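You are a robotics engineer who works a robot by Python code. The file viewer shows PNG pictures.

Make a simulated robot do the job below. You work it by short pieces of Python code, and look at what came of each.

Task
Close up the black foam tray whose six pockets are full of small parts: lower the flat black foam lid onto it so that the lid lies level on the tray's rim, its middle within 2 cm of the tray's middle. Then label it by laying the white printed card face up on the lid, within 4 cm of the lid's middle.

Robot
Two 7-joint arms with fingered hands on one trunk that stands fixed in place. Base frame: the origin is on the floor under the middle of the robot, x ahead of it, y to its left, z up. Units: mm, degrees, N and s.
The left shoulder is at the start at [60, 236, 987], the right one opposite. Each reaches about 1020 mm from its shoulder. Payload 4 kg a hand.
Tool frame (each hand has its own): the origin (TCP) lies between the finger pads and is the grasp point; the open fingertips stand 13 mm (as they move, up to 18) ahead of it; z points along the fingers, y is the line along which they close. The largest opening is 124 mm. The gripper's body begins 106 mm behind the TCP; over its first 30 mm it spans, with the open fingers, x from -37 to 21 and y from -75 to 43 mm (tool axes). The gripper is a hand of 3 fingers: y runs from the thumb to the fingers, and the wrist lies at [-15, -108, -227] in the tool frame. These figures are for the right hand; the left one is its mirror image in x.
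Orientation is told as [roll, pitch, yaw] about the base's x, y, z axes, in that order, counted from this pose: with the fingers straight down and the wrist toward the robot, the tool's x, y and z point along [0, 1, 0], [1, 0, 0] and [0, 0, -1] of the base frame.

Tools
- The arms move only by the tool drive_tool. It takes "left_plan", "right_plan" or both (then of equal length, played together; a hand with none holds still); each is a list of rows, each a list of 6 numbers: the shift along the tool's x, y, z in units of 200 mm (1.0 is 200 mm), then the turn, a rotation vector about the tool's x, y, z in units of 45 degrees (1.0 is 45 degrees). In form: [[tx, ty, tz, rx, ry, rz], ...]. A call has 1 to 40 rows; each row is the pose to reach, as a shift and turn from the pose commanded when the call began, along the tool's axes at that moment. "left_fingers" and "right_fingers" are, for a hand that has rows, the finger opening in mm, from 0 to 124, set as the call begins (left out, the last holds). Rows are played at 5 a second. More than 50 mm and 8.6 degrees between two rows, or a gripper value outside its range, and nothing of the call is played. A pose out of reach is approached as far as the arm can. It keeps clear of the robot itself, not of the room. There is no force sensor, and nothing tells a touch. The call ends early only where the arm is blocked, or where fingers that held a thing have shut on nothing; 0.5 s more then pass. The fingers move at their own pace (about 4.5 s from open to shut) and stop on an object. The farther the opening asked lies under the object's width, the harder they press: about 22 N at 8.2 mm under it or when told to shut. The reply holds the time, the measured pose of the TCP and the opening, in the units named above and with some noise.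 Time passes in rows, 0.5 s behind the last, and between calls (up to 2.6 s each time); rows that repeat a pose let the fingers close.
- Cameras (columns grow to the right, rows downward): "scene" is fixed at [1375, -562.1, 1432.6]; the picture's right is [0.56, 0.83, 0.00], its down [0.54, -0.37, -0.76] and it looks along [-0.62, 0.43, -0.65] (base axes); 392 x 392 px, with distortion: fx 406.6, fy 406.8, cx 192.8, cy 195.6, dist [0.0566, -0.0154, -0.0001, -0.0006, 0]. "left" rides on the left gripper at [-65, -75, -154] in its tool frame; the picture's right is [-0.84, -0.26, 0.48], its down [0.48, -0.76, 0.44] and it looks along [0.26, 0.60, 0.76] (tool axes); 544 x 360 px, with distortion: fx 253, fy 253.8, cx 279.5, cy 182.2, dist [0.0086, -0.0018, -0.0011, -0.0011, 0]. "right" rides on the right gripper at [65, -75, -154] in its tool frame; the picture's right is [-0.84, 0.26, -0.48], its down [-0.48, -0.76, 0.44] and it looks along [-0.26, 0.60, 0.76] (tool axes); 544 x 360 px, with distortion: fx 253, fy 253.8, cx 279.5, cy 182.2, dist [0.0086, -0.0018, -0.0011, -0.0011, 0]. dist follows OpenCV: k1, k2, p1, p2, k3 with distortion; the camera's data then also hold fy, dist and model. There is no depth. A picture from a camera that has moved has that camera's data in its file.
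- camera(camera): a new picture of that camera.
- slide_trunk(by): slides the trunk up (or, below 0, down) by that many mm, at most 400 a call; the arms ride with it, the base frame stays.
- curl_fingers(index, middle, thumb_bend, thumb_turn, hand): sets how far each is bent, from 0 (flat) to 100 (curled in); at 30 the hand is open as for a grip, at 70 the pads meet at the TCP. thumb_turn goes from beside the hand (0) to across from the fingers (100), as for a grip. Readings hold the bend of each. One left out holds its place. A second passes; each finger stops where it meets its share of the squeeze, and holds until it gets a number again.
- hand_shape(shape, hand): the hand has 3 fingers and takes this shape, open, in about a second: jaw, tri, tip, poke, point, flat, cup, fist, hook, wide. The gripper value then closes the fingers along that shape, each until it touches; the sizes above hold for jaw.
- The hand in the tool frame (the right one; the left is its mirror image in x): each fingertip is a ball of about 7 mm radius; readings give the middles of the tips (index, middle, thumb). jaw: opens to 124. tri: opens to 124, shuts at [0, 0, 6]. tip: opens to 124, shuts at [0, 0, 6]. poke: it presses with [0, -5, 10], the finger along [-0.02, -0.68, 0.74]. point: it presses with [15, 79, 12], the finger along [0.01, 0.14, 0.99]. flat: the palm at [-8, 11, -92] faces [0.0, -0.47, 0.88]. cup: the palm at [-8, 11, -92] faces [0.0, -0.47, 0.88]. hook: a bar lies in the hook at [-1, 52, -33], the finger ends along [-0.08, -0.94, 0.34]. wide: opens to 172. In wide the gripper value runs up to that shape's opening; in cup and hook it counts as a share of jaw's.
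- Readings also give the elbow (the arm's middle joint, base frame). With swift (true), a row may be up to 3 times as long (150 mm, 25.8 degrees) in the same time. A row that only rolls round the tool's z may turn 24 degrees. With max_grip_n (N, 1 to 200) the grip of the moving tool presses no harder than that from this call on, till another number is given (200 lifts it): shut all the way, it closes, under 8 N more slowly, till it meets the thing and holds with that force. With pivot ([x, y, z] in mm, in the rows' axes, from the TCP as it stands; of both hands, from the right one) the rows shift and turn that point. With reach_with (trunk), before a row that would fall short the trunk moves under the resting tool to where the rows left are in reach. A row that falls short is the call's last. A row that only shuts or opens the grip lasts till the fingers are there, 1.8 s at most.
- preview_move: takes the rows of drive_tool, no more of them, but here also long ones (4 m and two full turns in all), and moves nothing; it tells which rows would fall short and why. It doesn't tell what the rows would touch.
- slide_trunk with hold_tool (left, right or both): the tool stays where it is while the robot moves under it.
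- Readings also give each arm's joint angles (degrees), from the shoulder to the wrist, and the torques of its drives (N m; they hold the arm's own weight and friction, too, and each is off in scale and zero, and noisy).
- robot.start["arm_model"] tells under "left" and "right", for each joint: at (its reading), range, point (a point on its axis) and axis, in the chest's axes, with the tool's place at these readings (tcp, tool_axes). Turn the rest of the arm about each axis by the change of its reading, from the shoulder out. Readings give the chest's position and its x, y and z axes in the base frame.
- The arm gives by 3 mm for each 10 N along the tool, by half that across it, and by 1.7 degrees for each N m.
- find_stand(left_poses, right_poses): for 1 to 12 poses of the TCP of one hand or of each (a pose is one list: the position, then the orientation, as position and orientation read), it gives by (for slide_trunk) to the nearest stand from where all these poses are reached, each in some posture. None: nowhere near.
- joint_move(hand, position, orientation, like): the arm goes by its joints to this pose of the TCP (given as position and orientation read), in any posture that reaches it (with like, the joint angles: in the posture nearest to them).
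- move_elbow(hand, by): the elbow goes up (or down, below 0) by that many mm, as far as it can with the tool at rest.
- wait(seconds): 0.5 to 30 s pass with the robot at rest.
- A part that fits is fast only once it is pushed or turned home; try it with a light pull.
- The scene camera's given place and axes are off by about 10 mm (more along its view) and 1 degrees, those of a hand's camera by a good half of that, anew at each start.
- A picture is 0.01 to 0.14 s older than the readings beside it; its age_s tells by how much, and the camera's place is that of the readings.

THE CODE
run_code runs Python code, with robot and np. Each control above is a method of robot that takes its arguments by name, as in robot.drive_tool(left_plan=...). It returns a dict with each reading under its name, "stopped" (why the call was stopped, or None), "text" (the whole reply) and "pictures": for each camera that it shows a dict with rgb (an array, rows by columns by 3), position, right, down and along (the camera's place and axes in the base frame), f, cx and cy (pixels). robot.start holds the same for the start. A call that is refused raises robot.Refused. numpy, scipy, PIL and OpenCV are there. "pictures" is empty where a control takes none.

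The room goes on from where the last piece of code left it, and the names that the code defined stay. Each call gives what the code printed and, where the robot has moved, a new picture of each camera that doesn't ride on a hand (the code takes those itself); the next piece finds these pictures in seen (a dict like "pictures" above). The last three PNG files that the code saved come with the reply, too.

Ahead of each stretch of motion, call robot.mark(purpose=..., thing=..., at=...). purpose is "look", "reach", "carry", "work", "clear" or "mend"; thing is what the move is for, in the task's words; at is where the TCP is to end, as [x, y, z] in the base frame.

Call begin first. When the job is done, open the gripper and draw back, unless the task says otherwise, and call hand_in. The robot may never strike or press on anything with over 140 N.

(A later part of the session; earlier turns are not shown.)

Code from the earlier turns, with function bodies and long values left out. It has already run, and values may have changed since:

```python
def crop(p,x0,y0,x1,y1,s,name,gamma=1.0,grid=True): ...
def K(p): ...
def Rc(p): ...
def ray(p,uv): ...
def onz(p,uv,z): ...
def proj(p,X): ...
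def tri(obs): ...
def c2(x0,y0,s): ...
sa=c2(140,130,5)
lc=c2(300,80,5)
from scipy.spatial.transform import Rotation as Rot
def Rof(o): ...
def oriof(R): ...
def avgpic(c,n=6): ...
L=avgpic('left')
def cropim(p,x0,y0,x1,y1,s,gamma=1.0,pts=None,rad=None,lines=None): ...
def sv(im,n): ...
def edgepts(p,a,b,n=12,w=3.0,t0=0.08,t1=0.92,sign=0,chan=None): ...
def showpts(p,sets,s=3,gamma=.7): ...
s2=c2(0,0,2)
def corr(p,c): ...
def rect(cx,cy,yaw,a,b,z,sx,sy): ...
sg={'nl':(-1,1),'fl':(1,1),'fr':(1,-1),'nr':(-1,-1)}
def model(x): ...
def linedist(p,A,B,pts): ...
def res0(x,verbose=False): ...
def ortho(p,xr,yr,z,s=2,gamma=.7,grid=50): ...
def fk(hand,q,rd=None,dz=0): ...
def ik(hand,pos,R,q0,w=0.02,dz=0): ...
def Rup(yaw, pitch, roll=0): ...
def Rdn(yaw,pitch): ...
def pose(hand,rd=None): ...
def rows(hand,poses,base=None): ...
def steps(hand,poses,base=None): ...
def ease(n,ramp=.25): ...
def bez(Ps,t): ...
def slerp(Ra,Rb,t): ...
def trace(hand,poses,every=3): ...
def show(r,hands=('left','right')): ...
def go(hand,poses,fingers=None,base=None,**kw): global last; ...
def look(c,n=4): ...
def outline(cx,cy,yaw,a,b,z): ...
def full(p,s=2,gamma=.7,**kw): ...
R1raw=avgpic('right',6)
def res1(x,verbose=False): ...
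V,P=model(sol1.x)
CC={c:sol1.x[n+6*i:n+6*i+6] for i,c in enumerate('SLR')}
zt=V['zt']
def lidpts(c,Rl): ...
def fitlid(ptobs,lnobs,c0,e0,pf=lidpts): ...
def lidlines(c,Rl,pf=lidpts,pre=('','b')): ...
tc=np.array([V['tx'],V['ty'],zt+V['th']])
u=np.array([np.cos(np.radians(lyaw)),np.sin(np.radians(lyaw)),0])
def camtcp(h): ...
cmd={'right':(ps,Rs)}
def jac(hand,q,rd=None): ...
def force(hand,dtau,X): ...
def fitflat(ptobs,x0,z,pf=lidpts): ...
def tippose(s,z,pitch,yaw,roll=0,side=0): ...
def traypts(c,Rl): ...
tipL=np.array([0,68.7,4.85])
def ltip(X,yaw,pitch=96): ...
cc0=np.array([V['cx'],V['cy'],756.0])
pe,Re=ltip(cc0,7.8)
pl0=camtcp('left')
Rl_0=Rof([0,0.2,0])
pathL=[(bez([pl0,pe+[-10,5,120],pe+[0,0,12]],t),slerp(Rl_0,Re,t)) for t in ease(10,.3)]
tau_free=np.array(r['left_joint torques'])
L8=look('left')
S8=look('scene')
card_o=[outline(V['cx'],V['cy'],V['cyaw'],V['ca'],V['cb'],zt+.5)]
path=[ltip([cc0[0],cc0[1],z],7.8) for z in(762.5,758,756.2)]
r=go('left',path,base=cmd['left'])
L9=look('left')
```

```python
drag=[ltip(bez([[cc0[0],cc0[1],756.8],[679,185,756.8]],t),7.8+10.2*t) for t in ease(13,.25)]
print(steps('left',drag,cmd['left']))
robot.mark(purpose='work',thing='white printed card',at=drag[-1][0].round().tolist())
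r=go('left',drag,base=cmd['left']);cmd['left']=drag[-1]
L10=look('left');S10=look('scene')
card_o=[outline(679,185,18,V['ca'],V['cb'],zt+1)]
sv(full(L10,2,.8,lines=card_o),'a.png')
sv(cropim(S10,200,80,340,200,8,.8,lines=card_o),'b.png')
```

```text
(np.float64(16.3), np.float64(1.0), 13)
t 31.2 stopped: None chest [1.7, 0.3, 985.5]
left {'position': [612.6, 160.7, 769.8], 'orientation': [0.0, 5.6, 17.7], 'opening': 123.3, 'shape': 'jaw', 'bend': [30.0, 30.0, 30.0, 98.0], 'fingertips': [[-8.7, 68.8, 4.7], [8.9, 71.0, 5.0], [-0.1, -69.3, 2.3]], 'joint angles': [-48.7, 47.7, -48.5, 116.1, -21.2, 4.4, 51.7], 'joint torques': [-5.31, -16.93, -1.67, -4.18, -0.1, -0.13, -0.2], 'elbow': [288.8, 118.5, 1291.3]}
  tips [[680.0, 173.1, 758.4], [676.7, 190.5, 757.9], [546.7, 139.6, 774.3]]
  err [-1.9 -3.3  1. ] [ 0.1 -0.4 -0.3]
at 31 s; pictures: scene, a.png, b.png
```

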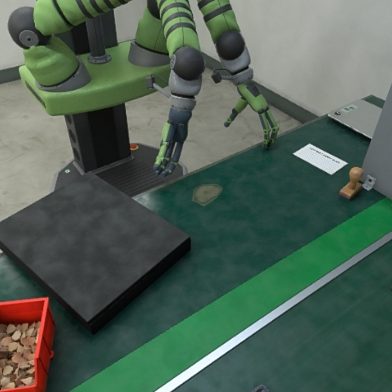

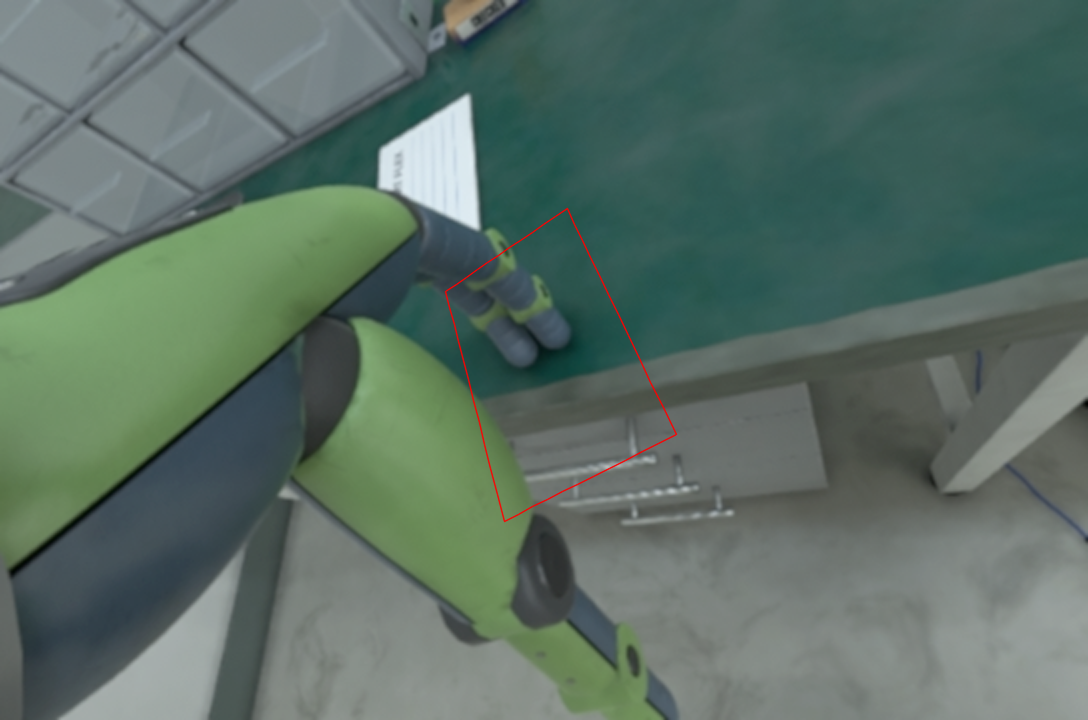

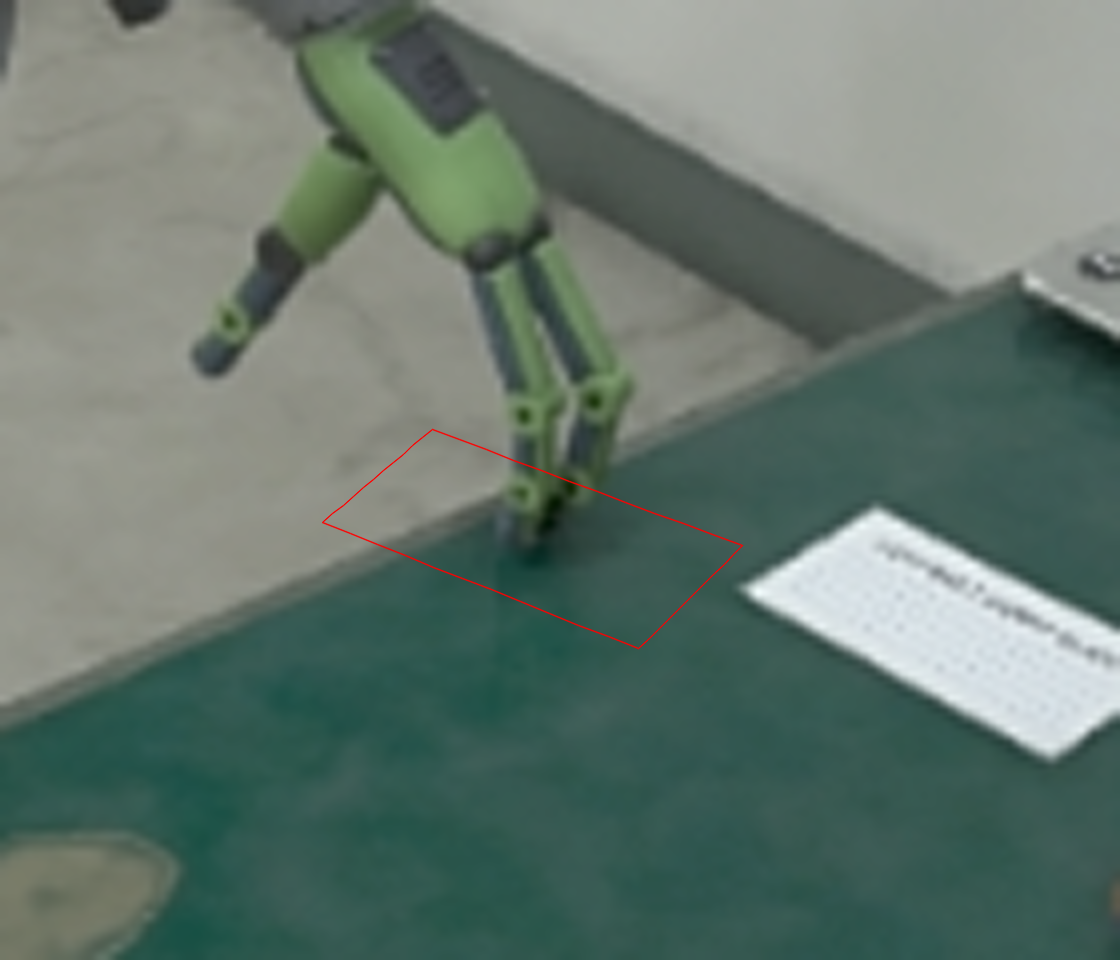

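```python
print(camtcp('left'),cmd['left'][0],camtcp('right'),cmd['right'][0])
L0=corr(L,CC['L'])
print('cab corner',tri([(L0,s2(638,291)),(L8,s2(500,196)),(L10,s2(424,76))]))
print('drawer corner',tri([(L0,s2(583,236)),(L8,s2(348,55))]))
CA,CB=V['ca'],V['cb']
def cardpts(c,Rl):
    d={}
    for k,s in sg.items():
        d[k]=c+Rl@np.array([s[0]*CA/2,s[1]*CB/2,.75]);d['b'+k]=c+Rl@np.array([s[0]*CA/2,s[1]*CB/2,-.75])
    return d
z9=c2(220,100,6)
print('fr',tri([(L9,z9(406,31)),(L10,s2(470,93)),(S10,sa(961,223))]),'nr',tri([(L9,z9(734,707)),(L0,lc(466,615)),(S10,sa(763,119))]),'fl',tri([(L10,s2(380,149)),(L0,lc(71,481)),(S10,sa(1042,163))]))
box=[np.array([[925,277,750],[925,277,1000]]),np.linspace([925,277,750],[925,500,750],10),np.linspace([925,277,810],[925,500,810],10)]
sv(full(L10,2,.8,lines=box+[outline(V['cx'],V['cy'],V['cyaw'],CA,CB,zt+1.5)]),'a.png')
sv(np.hstack([cropim(L9,300,190,360,250,10,.8),cropim(L10,235,140,295,200,10,.6)]),'b.png')
sv(cropim(R1raw,300,330,400,360,12,.8),'c.png')
```

```text
[612.93008736 160.84771087 770.01626292] [614.50249395 164.04348993 768.80453662] [ 667.10074193 -167.10272528  821.15977925] [ 668. -165.  822.]
cab corner (array([930.1, 281.1, 747.1]), [1.5, 0.9, 0.6])
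drawer corner (array([930. , 292.1, 849.5]), [0.7, 0.7])
fr (array([877.5, 235.6, 751.7]), [0.6, 1.8, 1.3]) nr (array([749.9, 219.4, 752.9]), [0.4, 0.4, 0.1]) fl (array([867.5, 313. , 752. ]), [1.9, 1.1, 1.1])
at 31 s; pictures: a.png, b.png, c.png
```

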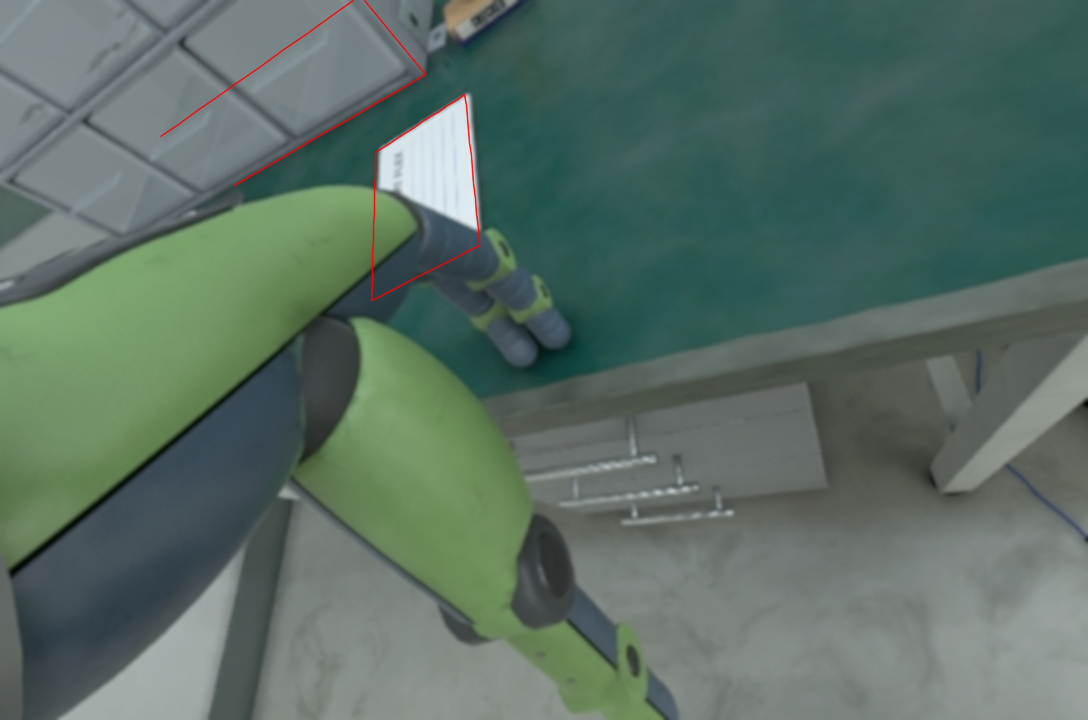

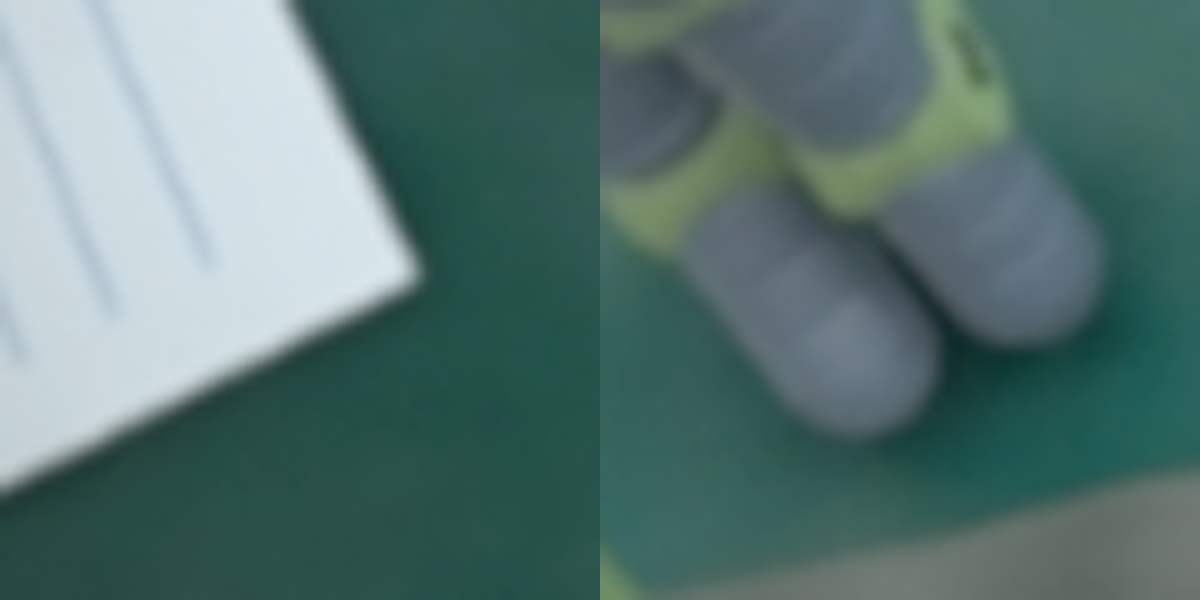

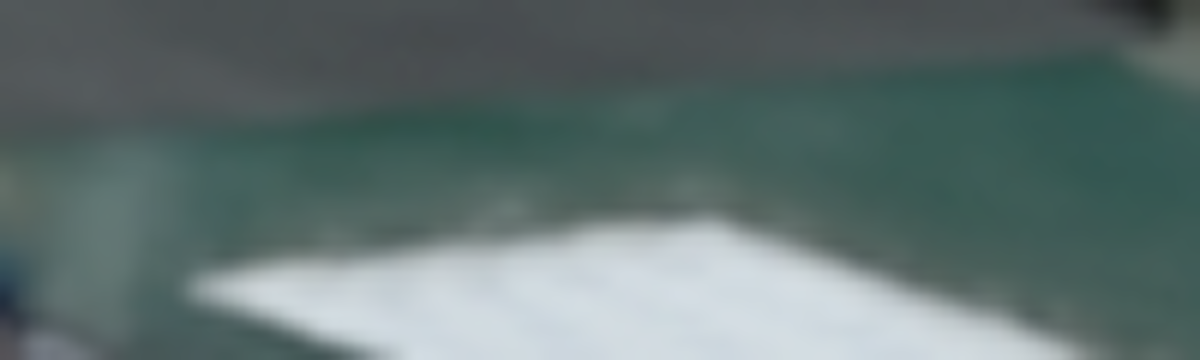

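```python
ca_=np.array([np.cos(np.radians(7.6)),np.sin(np.radians(7.6)),0])
cc1=np.array([808.6,266.8,756.5]);hk=cc1+(64.4+10)*ca_
st=np.array([679,185,756.8])
path=[ltip(bez([st,st+[10,5,45],hk+[-8,-3,50],hk+[0,0,3]],t),18-10.4*t,96-2*t) for t in ease(11,.3)]+[ltip(hk,7.6,94)]
print(steps('left',path,cmd['left']),[ (p+R@tipL).round().tolist() for p,R in path])
robot.mark(purpose='mend',thing='white printed card',at=path[-1][0].round().tolist())
r=go('left',path,base=cmd['left']);cmd['left']=path[-1]
L11=look('left');S11=look('scene');print(camtcp('left'),cmd['left'][0])
sv(full(L11,2,.8),'a.png')
sv(cropim(S11,270,90,390,200,8,.8),'b.png')
```

```text
(np.float64(41.5), np.float64(1.4), 12) [[680.0, 185.0, 759.0], [684.0, 188.0, 767.0], [699.0, 194.0, 777.0], [727.0, 207.0, 786.0], [763.0, 223.0, 792.0], [800.0, 240.0, 792.0], [835.0, 256.0, 788.0], [863.0, 268.0, 780.0], [877.0, 275.0, 770.0], [882.0, 276.0, 762.0], [882.0, 277.0, 760.0], [882.0, 277.0, 756.0]]
t 34.1 stopped: None chest [2.1, 2.0, 986.0]
left {'position': [815.1, 267.1, 767.0], 'orientation': [0.0, 3.8, 7.8], 'opening': 123.5, 'shape': 'jaw', 'bend': [30.0, 30.0, 30.0, 98.0], 'fingertips': [[-8.7, 68.8, 4.7], [8.6, 69.1, 5.5], [-0.1, -69.3, 2.3]], 'joint angles': [-7.9, 52.9, -17.6, 74.7, -22.5, 20.5, 21.9], 'joint torques': [-8.67, -25.01, 1.33, -7.12, -0.13, -0.6, -0.06], 'elbow': [396.3, 273.8, 1195.2]}
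  tips [[884.0, 267.8, 757.8], [881.9, 284.9, 756.9], [746.5, 257.6, 769.3]]
  err [ 0.3 -0.5  0.9] [ 0.  -0.2  0.2]
[814.30946009 267.56976179 767.86803135] [814.7511552  267.62073933 766.13045539]
at 34 s; pictures: scene, a.png, b.png
```

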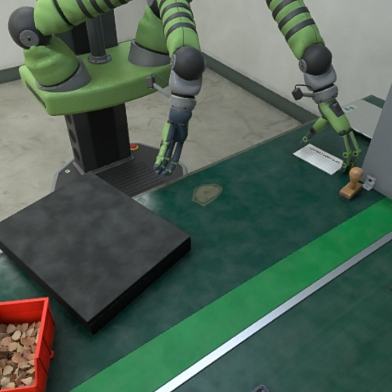

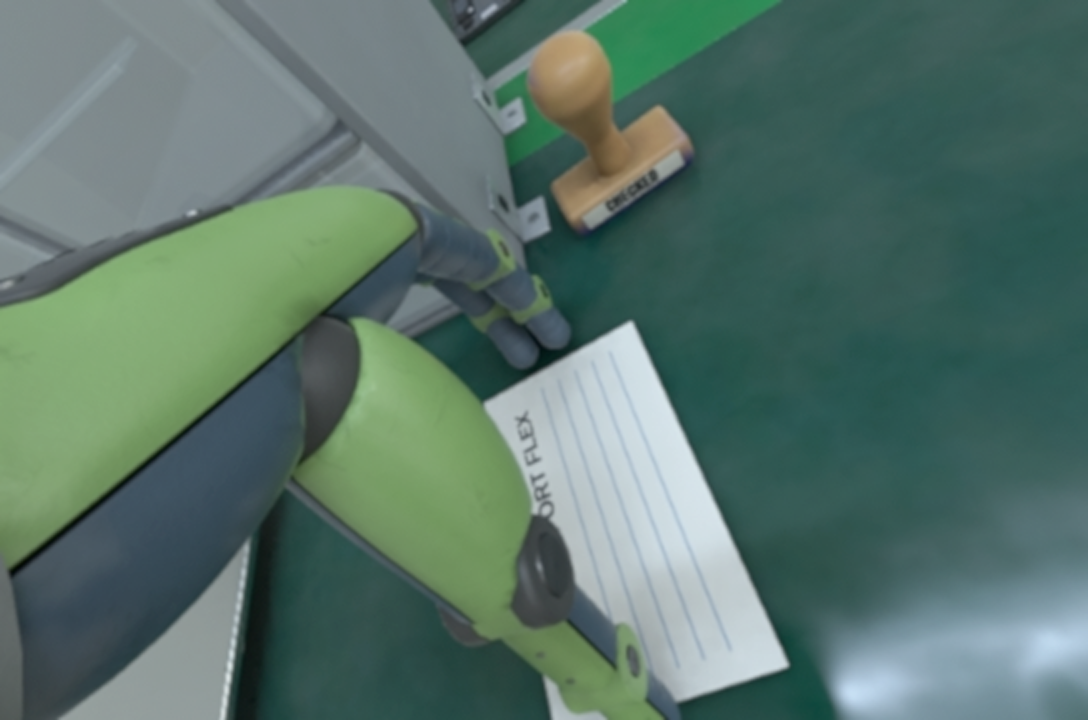

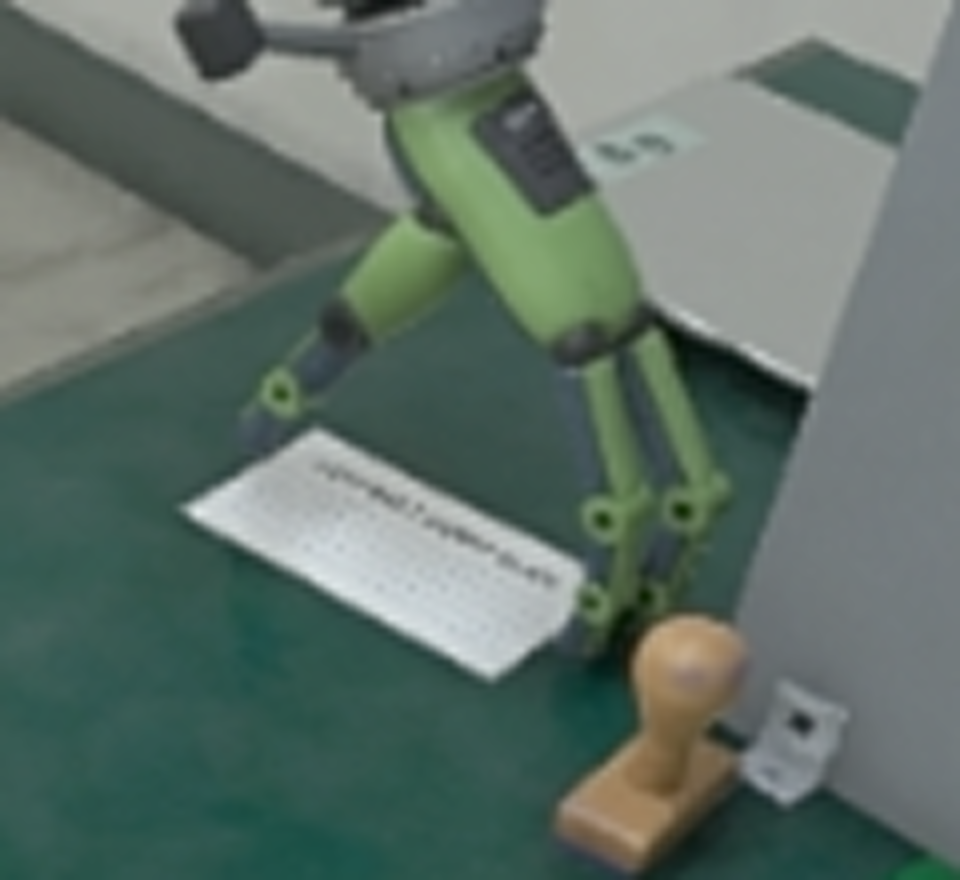

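```python
def cardat(s):
    ss=np.linspace(0,s,50);yy=np.radians(7.6+ss/30)
    return cc1-np.array([np.trapezoid(np.cos(yy),ss),np.trapezoid(np.sin(yy),ss),0]),7.6+s/30
def pusher(s):
    c,y=cardat(s);return ltip(c+68.7*np.array([np.cos(np.radians(y)),np.sin(np.radians(y)),0]),y,94)
print(cardat(131))
path=[pusher(s) for s in(-2,4,13,24,34,40)]
robot.mark(purpose='work',thing='white printed card',at=pusher(131)[0].round().tolist())
r=go('left',path,base=cmd['left']);cmd['left']=path[-1]
L12=look('left');c,y=cardat(40)
sv(full(L12,2,.8,lines=[outline(c[0],c[1],y,CA,CB,zt+1.5)]),'a.png')
```

```text
(array([679.53635145, 244.54549819, 756.5       ]), 11.966666666666665)
t 35.7 stopped: None chest [2.0, 1.9, 986.0]
left {'position': [768.7, 259.5, 766.4], 'orientation': [-0.1, 3.5, 8.7], 'opening': 122.9, 'shape': 'jaw', 'bend': [30.0, 30.0, 30.0, 98.0], 'fingertips': [[-8.7, 68.8, 4.7], [8.9, 68.4, 4.4], [-0.1, -69.3, 2.3]], 'joint angles': [-14.1, 48.6, -24.1, 86.9, -23.3, 13.8, 27.0], 'joint torques': [-8.24, -23.39, 0.96, -6.49, 0.0, -0.57, -0.07], 'elbow': [373.3, 256.6, 1228.7]}
  tips [[837.6, 261.2, 757.5], [834.6, 278.6, 757.8], [700.2, 248.9, 768.3]]
  err [-0.8 -1.6  0.3] [-0.  -0.5 -0.2]
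at 36 s; pictures: scene, a.png
```

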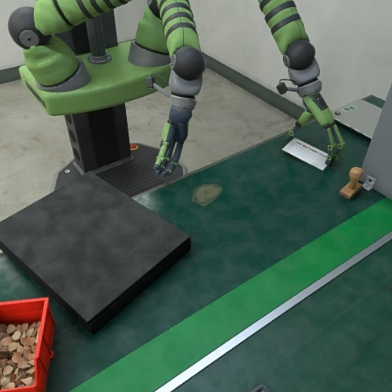

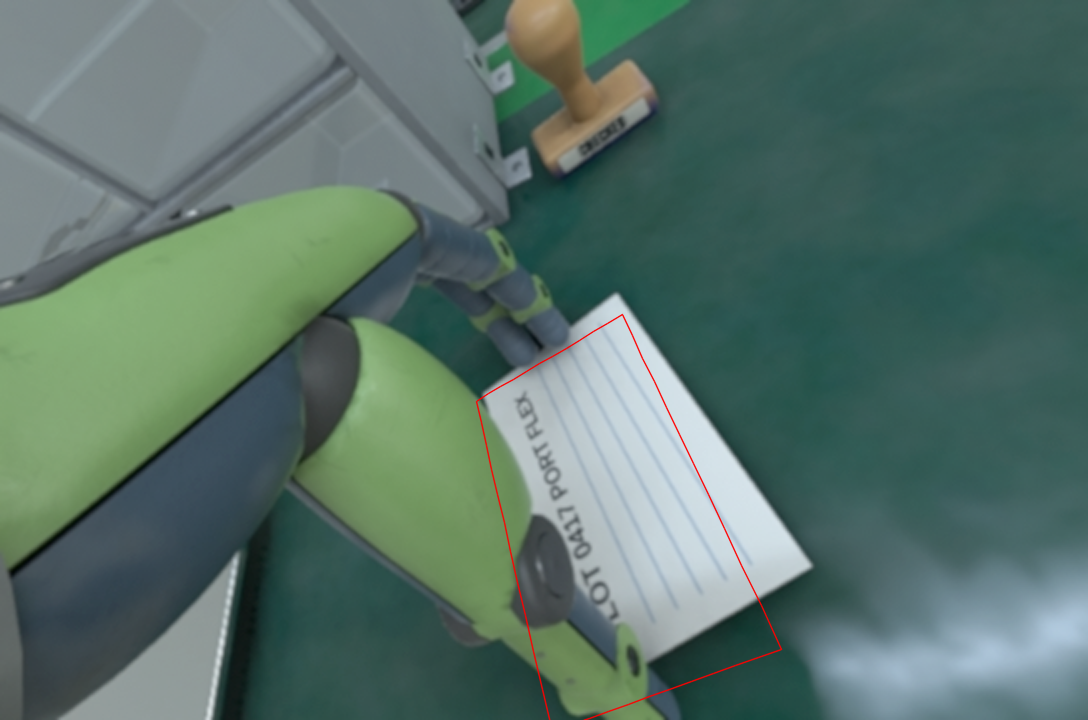

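```python
S12=look('scene')
def cardedges(p,c,Rl,w=4,sides=(('nl','fl'),('fl','fr'),('fr','nr'),('nr','nl')),n=10):
    d=cardpts(c,Rl);out=[];H,W=p['rgb'].shape[:2];cen=proj(p,c)[0]
    for a,b in sides:
        A,B=proj(p,[d[a],d[b]]);P_=edgepts(p,A,B,n,w=w,t0=.12,t1=.88);t=(B-A)/np.linalg.norm(B-A);nn=np.array([-t[1],t[0]]);nn*=np.sign(nn@(cen-A))
        ok=[]
        for q in P_:
            i=(q+2.5*nn).round().astype(int);o=(q-2.5*nn).round().astype(int)
            if min(i.min(),o.min())<0 or max(i[0],o[0])>=W or max(i[1],o[1])>=H:continue
            ci=p['rgb'][i[1],i[0]].astype(int);co=p['rgb'][o[1],o[0]].astype(int)
            if ci.min()>135 and ci.min()-co.min()>35 and not(co[1]-co[2]>22 and co[0]>60) and not (co[2]-co[1]>8):ok.append(q)
        if ok:out.append((p,a,b,np.array(ok)))
    return out
xc=fitflat([(L12,'fr',s2(616,291)),(L12,'nr',s2(813,568))],[770,255,15],zt+1,pf=cardpts)
c=np.r_[xc[:2],zt+1];Rl=Rot.from_euler('z',xc[2],degrees=True).as_matrix()
lo=cardedges(S12,c,Rl,3)+cardedges(L12,c,Rl,4)
c,Rl=fitlid([],lo,c,[0,0,xc[2]],pf=cardpts)
print('tips in card',((L12['left_tips']-c)@Rl).round(1),camtcp('left'))
sv(cropim(S12,260,90,380,200,8,.8,lines=lidlines(c,Rl,cardpts,('',))),'a.png')
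sv(cropim(L12,230,130,320,210,10,.9),'b.png')
```

```text
flat fit [780.3 252.3  16.2] res [-1.  -1.4  0.4  0.7]
fit [779.1 251.7 756.6  -0.2   6.6  16.5] rms 0.15 max 0.6
tips in card [[ 58.3  -7.5   7.6]
 [ 60.3  10.    8.2]
 [-77.3  19.8   3. ]] [769.80734607 260.0865982  767.99559995]
at 36 s; pictures: a.png, b.png
```

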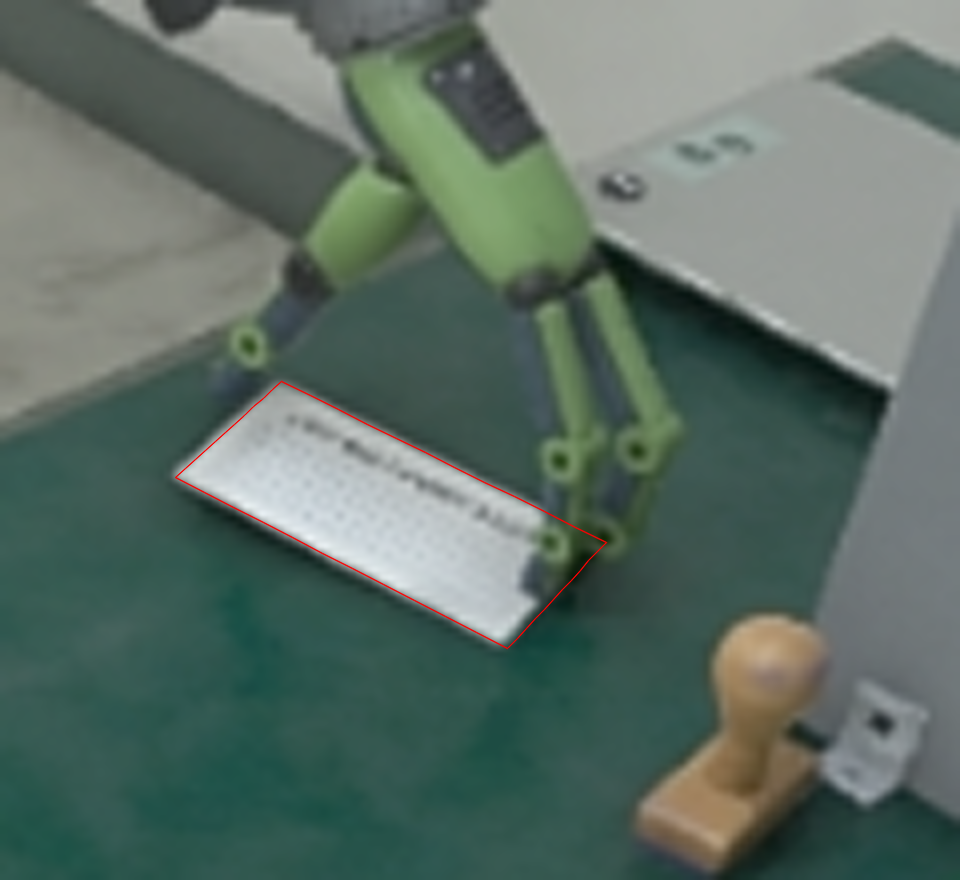

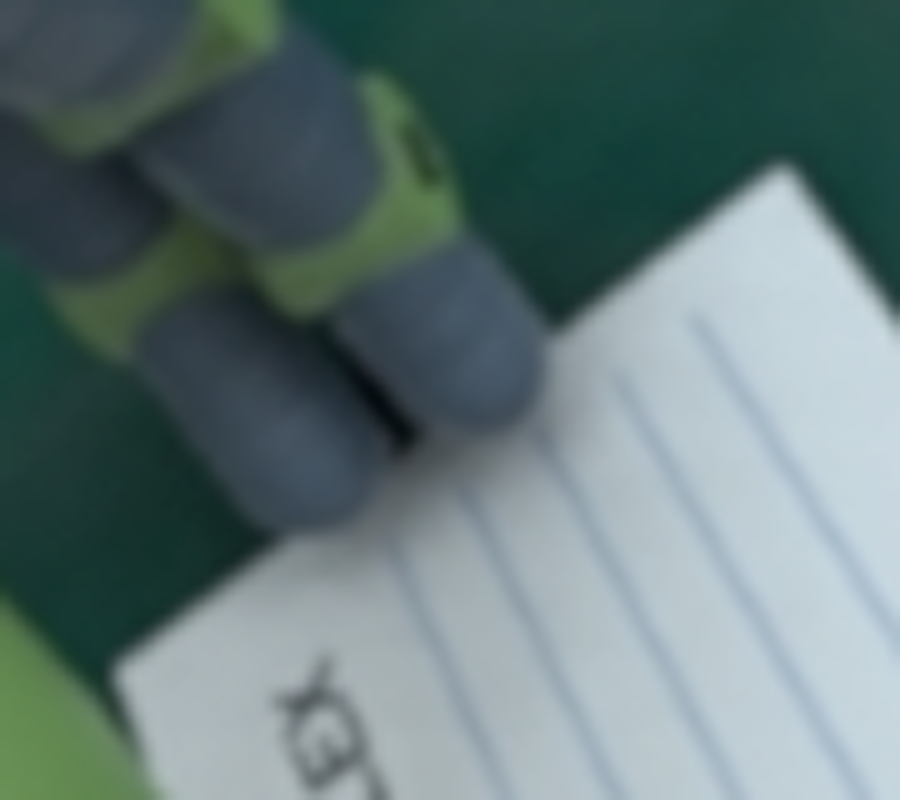

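```python
p0,Ra=cmd['left'];X0=p0+Ra@tipL
dd=-np.array([np.cos(np.radians(17)),np.sin(np.radians(17)),0])
path=[ltip(X0+101*t*dd,8.93+2*t,94) for t in ease(11,.25)]
robot.mark(purpose='work',thing='white printed card',at=path[-1][0].round().tolist())
r=go('left',path,base=cmd['left']);cmd['left']=path[-1]
L13=look('left');S13=look('scene');c=c+101*dd
sv(full(L13,2,.8,lines=lidlines(c,Rl,cardpts,('',))),'a.png')
sv(cropim(S13,220,70,340,180,8,.8),'b.png')
```

```text
t 38.5 stopped: None chest [2.1, 0.2, 984.5]
left {'position': [672.8, 228.0, 768.9], 'orientation': [0.1, 3.2, 10.9], 'opening': 123.6, 'shape': 'jaw', 'bend': [30.0, 30.0, 30.0, 98.0], 'fingertips': [[-8.7, 68.8, 4.7], [9.1, 70.6, 5.2], [-0.1, -69.3, 2.3]], 'joint angles': [-32.4, 44.6, -40.3, 108.0, -21.8, 2.6, 35.5], 'joint torques': [-6.01, -15.92, -0.34, -3.55, -0.01, 0.21, -0.06], 'elbow': [328.3, 192.4, 1280.5]}
  tips [[741.6, 232.4, 760.4], [740.0, 250.2, 759.8], [604.7, 214.8, 770.5]]
  err [-0.5 -1.3  2.8] [ 0.2 -0.8 -0. ]
at 39 s; pictures: scene, a.png, b.png
```

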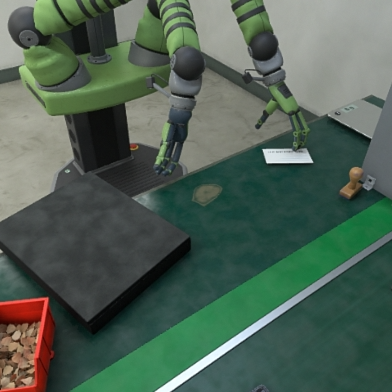

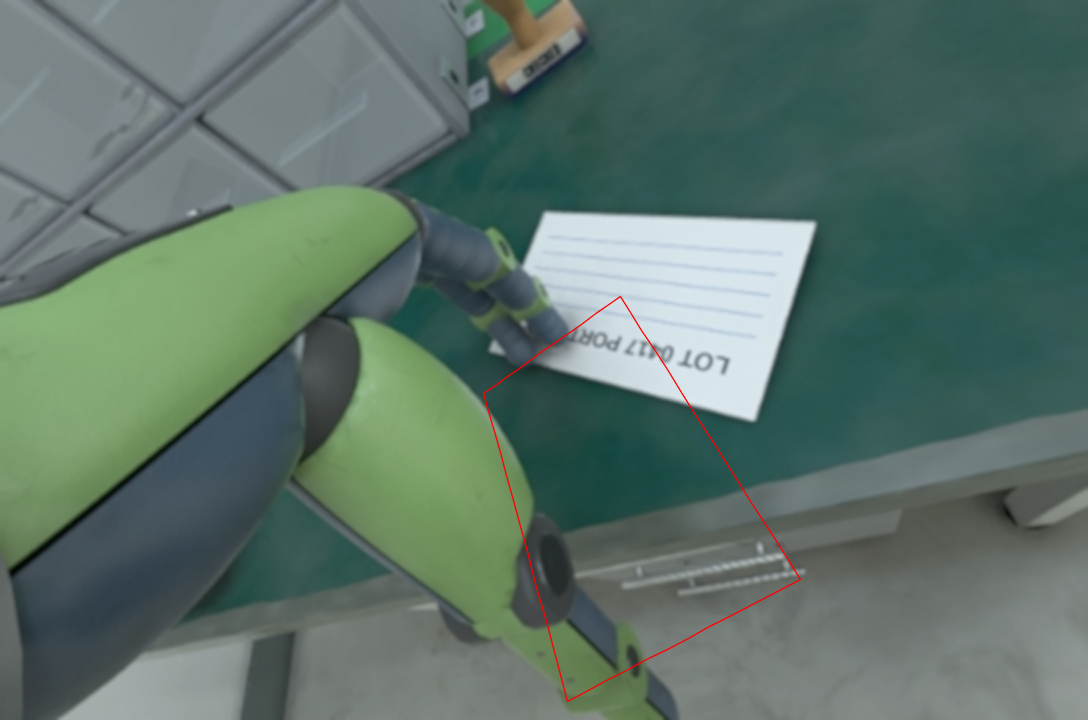

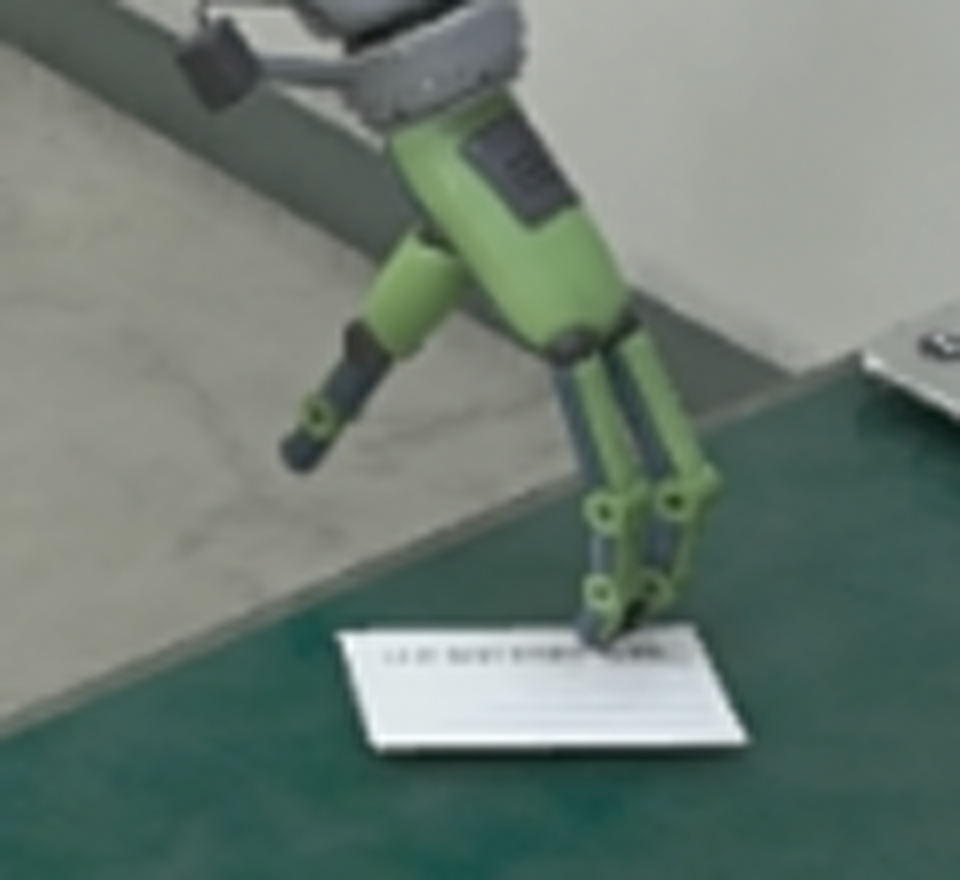

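```python
xc=fitflat([(L13,'fr',s2(545,211)),(L13,'nr',s2(817,221)),(L13,'nl',s2(755,421))],[750,195,58],zt+1,pf=cardpts)
c=np.r_[xc[:2],zt+1];Rl=Rot.from_euler('z',xc[2],degrees=True).as_matrix()
for it in range(2):
    lo=cardedges(S13,c,Rl,3)+cardedges(L13,c,Rl,4)
    c,Rl=fitlid([],lo,c,[0,0,xc[2]],pf=cardpts)
c13,Rl13=c,Rl
print({k:v.round(1) for k,v in cardpts(c,Rl).items() if k[0]!='b'})
print('tips in card',((L13['left_tips']-c)@Rl).round(1),camtcp('left'))
c0=np.array([808.6,267.9,751]);Rc0=Rot.from_euler('z',7.8,degrees=True).as_matrix()
for q in(L8,L9,L11):
    fitlid([],cardedges(S10,c0,Rc0,3)+cardedges(q,c0,Rc0,4),c0,[0,0,7.8],pf=cardpts)
# tip heights from the camera's own pose
tc_cam=np.mean([(q['left_tips'][0]-q['position'])@Rc(q) for q in(L0,L8,L9,L10,L11,L12,L13)],0)
for nm,q in zip('8 9 10 11 12 13'.split(),(L8,L9,L10,L11,L12,L13)):print(nm,(q['position']+Rc(q)@tc_cam).round(1),q['left_tips'][0].round(1))
sv(cropim(L13,230,90,420,225,6,.9),'a.png')
Sx=avgpic('scene',12)
sv(np.hstack([cropim(Sx,282,130,312,160,20,.7),cropim(Sx,245,110,275,140,20,.7)]),'b.png')
Rx=avgpic('right',8);sv(cropim(Rx,235,180,315,300,9,.7),'c.png')
```

```text
flat fit [752.3 198.2  56.8] res [ 1.6  1.8  0.1  1.5 -0.5 -2. ]
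fit [750.3 198.2 753.4  -3.3   0.5  56.5] rms 0.27 max 1.7
fit [750.2 198.2 753.5  -3.3   0.5  56.5] rms 0.27 max 1.6
{'nl': array([682.1, 165.9, 752.6]), 'fl': array([753.3, 273.6, 751.4]), 'fr': array([818.3, 230.6, 755.9]), 'nr': array([747.1, 123. , 757.1])}
tips in card [[ 23.7  25.6   8.6]
 [ 37.7  36.7   8.8]
 [-66.6 129.3  23.8]] [672.75487203 227.72683419 769.26701309]
fit [808.7 266.8 750.7  -0.8   0.7   7.5] rms 0.15 max 0.4
fit [809.  266.5 751.1  -0.9   0.6   7.5] rms 0.15 max 0.4
fit [809.8 265.9 751.   -0.4   0.6   7.1] rms 0.24 max 0.7
8 [809.6 258.  768. ] [810.1 258.7 769.3]
9 [810.  258.1 759.9] [810.2 258.8 760.5]
10 [680.4 173.6 758.1] [680.  173.1 758.4]
11 [883.7 267.5 757.9] [884.  267.8 757.8]
12 [838.9 262.1 758.6] [837.6 261.2 757.5]
13 [742.1 232.5 760.4] [741.6 232.4 760.4]
at 39 s; pictures: a.png, b.png, c.png
```

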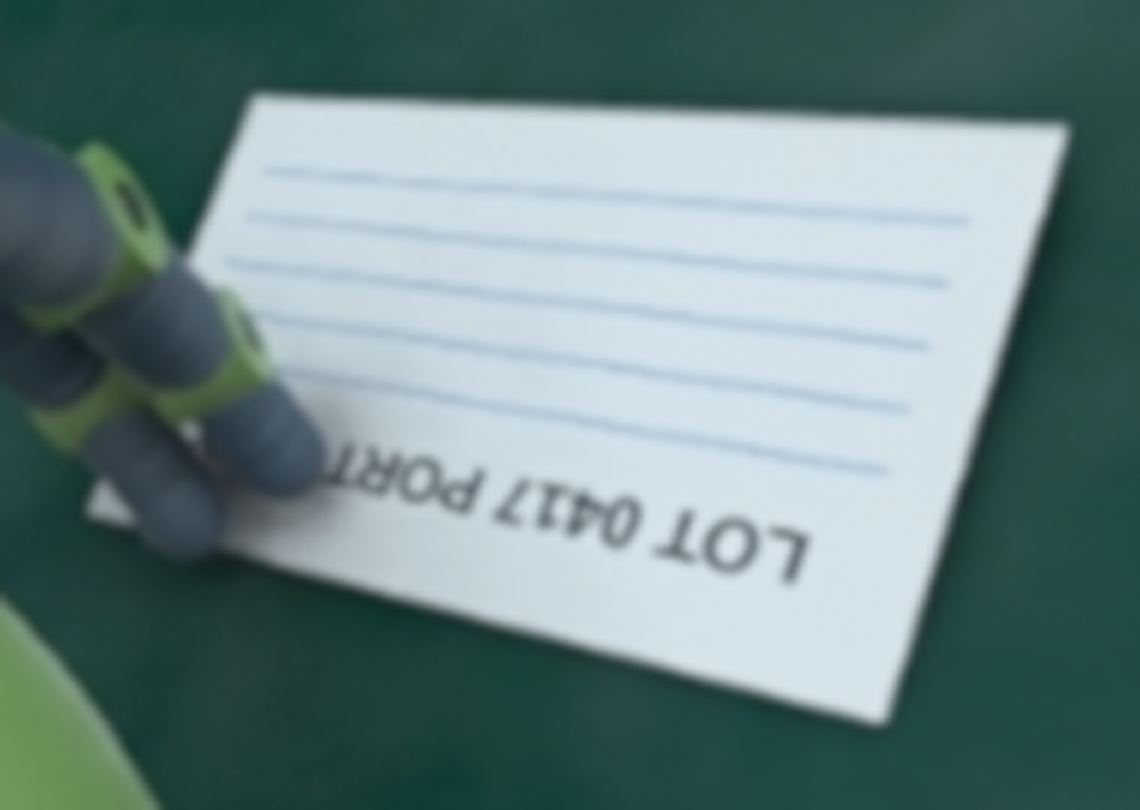

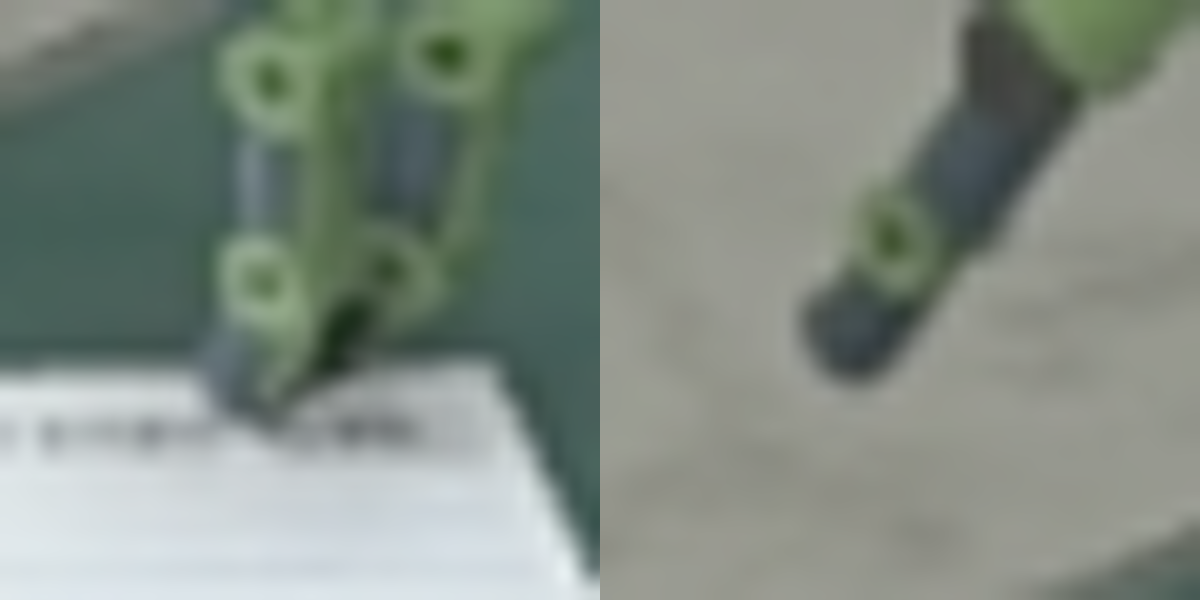

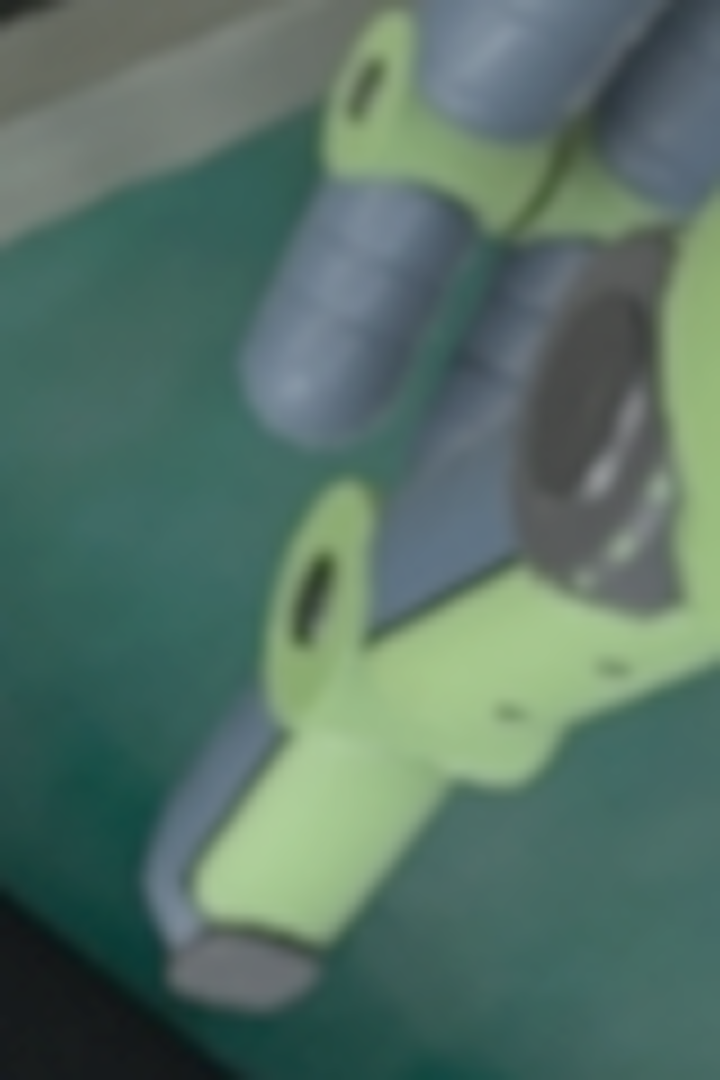

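```python
thL=np.array([-0.1,-69.3,2.3])
def lth(X,yaw,pitch):
    R=Rdn(yaw,pitch);return np.array(X,float)-R@thL,R
p0,Ra=cmd['left'];th0=np.array([754,199,756.8]);pe,Re=lth(th0,10.9,84)
path=[(bez([p0,p0+[0,0,32],pe+[-3,0,36],pe+[0,0,4]],t),slerp(Ra,Re,t)) for t in ease(9,.3)]+[(pe,Re)]
print(steps('left',path,cmd['left']),[((p+R@tipL).round().tolist(),round((p+R@thL)[2])) for p,R in path])
robot.mark(purpose='mend',thing='white printed card',at=pe.round().tolist())
r=go('left',path,base=cmd['left']);cmd['left']=path[-1]
L14=look('left');S14=look('scene');print(camtcp('left'),cmd['left'][0])
sv(full(L14,2,.8),'a.png')
sv(cropim(S14,240,80,380,200,7,.8),'b.png')
```

```text
(np.float64(34.7), np.float64(1.6), 10) [([741.0, 242.0, 760.0], 771), ([746.0, 242.0, 768.0], 777), ([766.0, 239.0, 779.0], 785), ([797.0, 236.0, 787.0], 789), ([831.0, 232.0, 789.0], 788), ([862.0, 228.0, 787.0], 782), ([883.0, 226.0, 781.0], 772), ([888.0, 225.0, 775.0], 764), ([889.0, 225.0, 773.0], 761), ([889.0, 225.0, 769.0], 757)]
t 41.3 stopped: None chest [2.6, 0.2, 984.5]
left {'position': [820.3, 210.6, 768.6], 'orientation': [0.0, -6.0, 11.0], 'opening': 123.4, 'shape': 'jaw', 'bend': [30.0, 30.0, 30.0, 98.0], 'fingertips': [[-7.5, 69.2, 6.1], [8.8, 68.8, 5.2], [-0.1, -69.3, 2.3]], 'joint angles': [-26.0, 57.7, -37.3, 83.2, -18.7, 5.3, 36.4], 'joint torques': [-7.61, -23.66, -1.58, -6.51, -0.11, -0.55, -0.09], 'elbow': [388.0, 173.2, 1208.0]}
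  tips [[889.9, 216.5, 769.8], [886.3, 232.4, 770.6], [752.9, 197.4, 759.1]]
  err [-1.1 -1.5  2.3] [ 0.  -0.   0.1]
[820.3177739  209.30957175 768.18326286] [821.4219676  212.0852618  766.33122286]
at 41 s; pictures: scene, a.png, b.png
```

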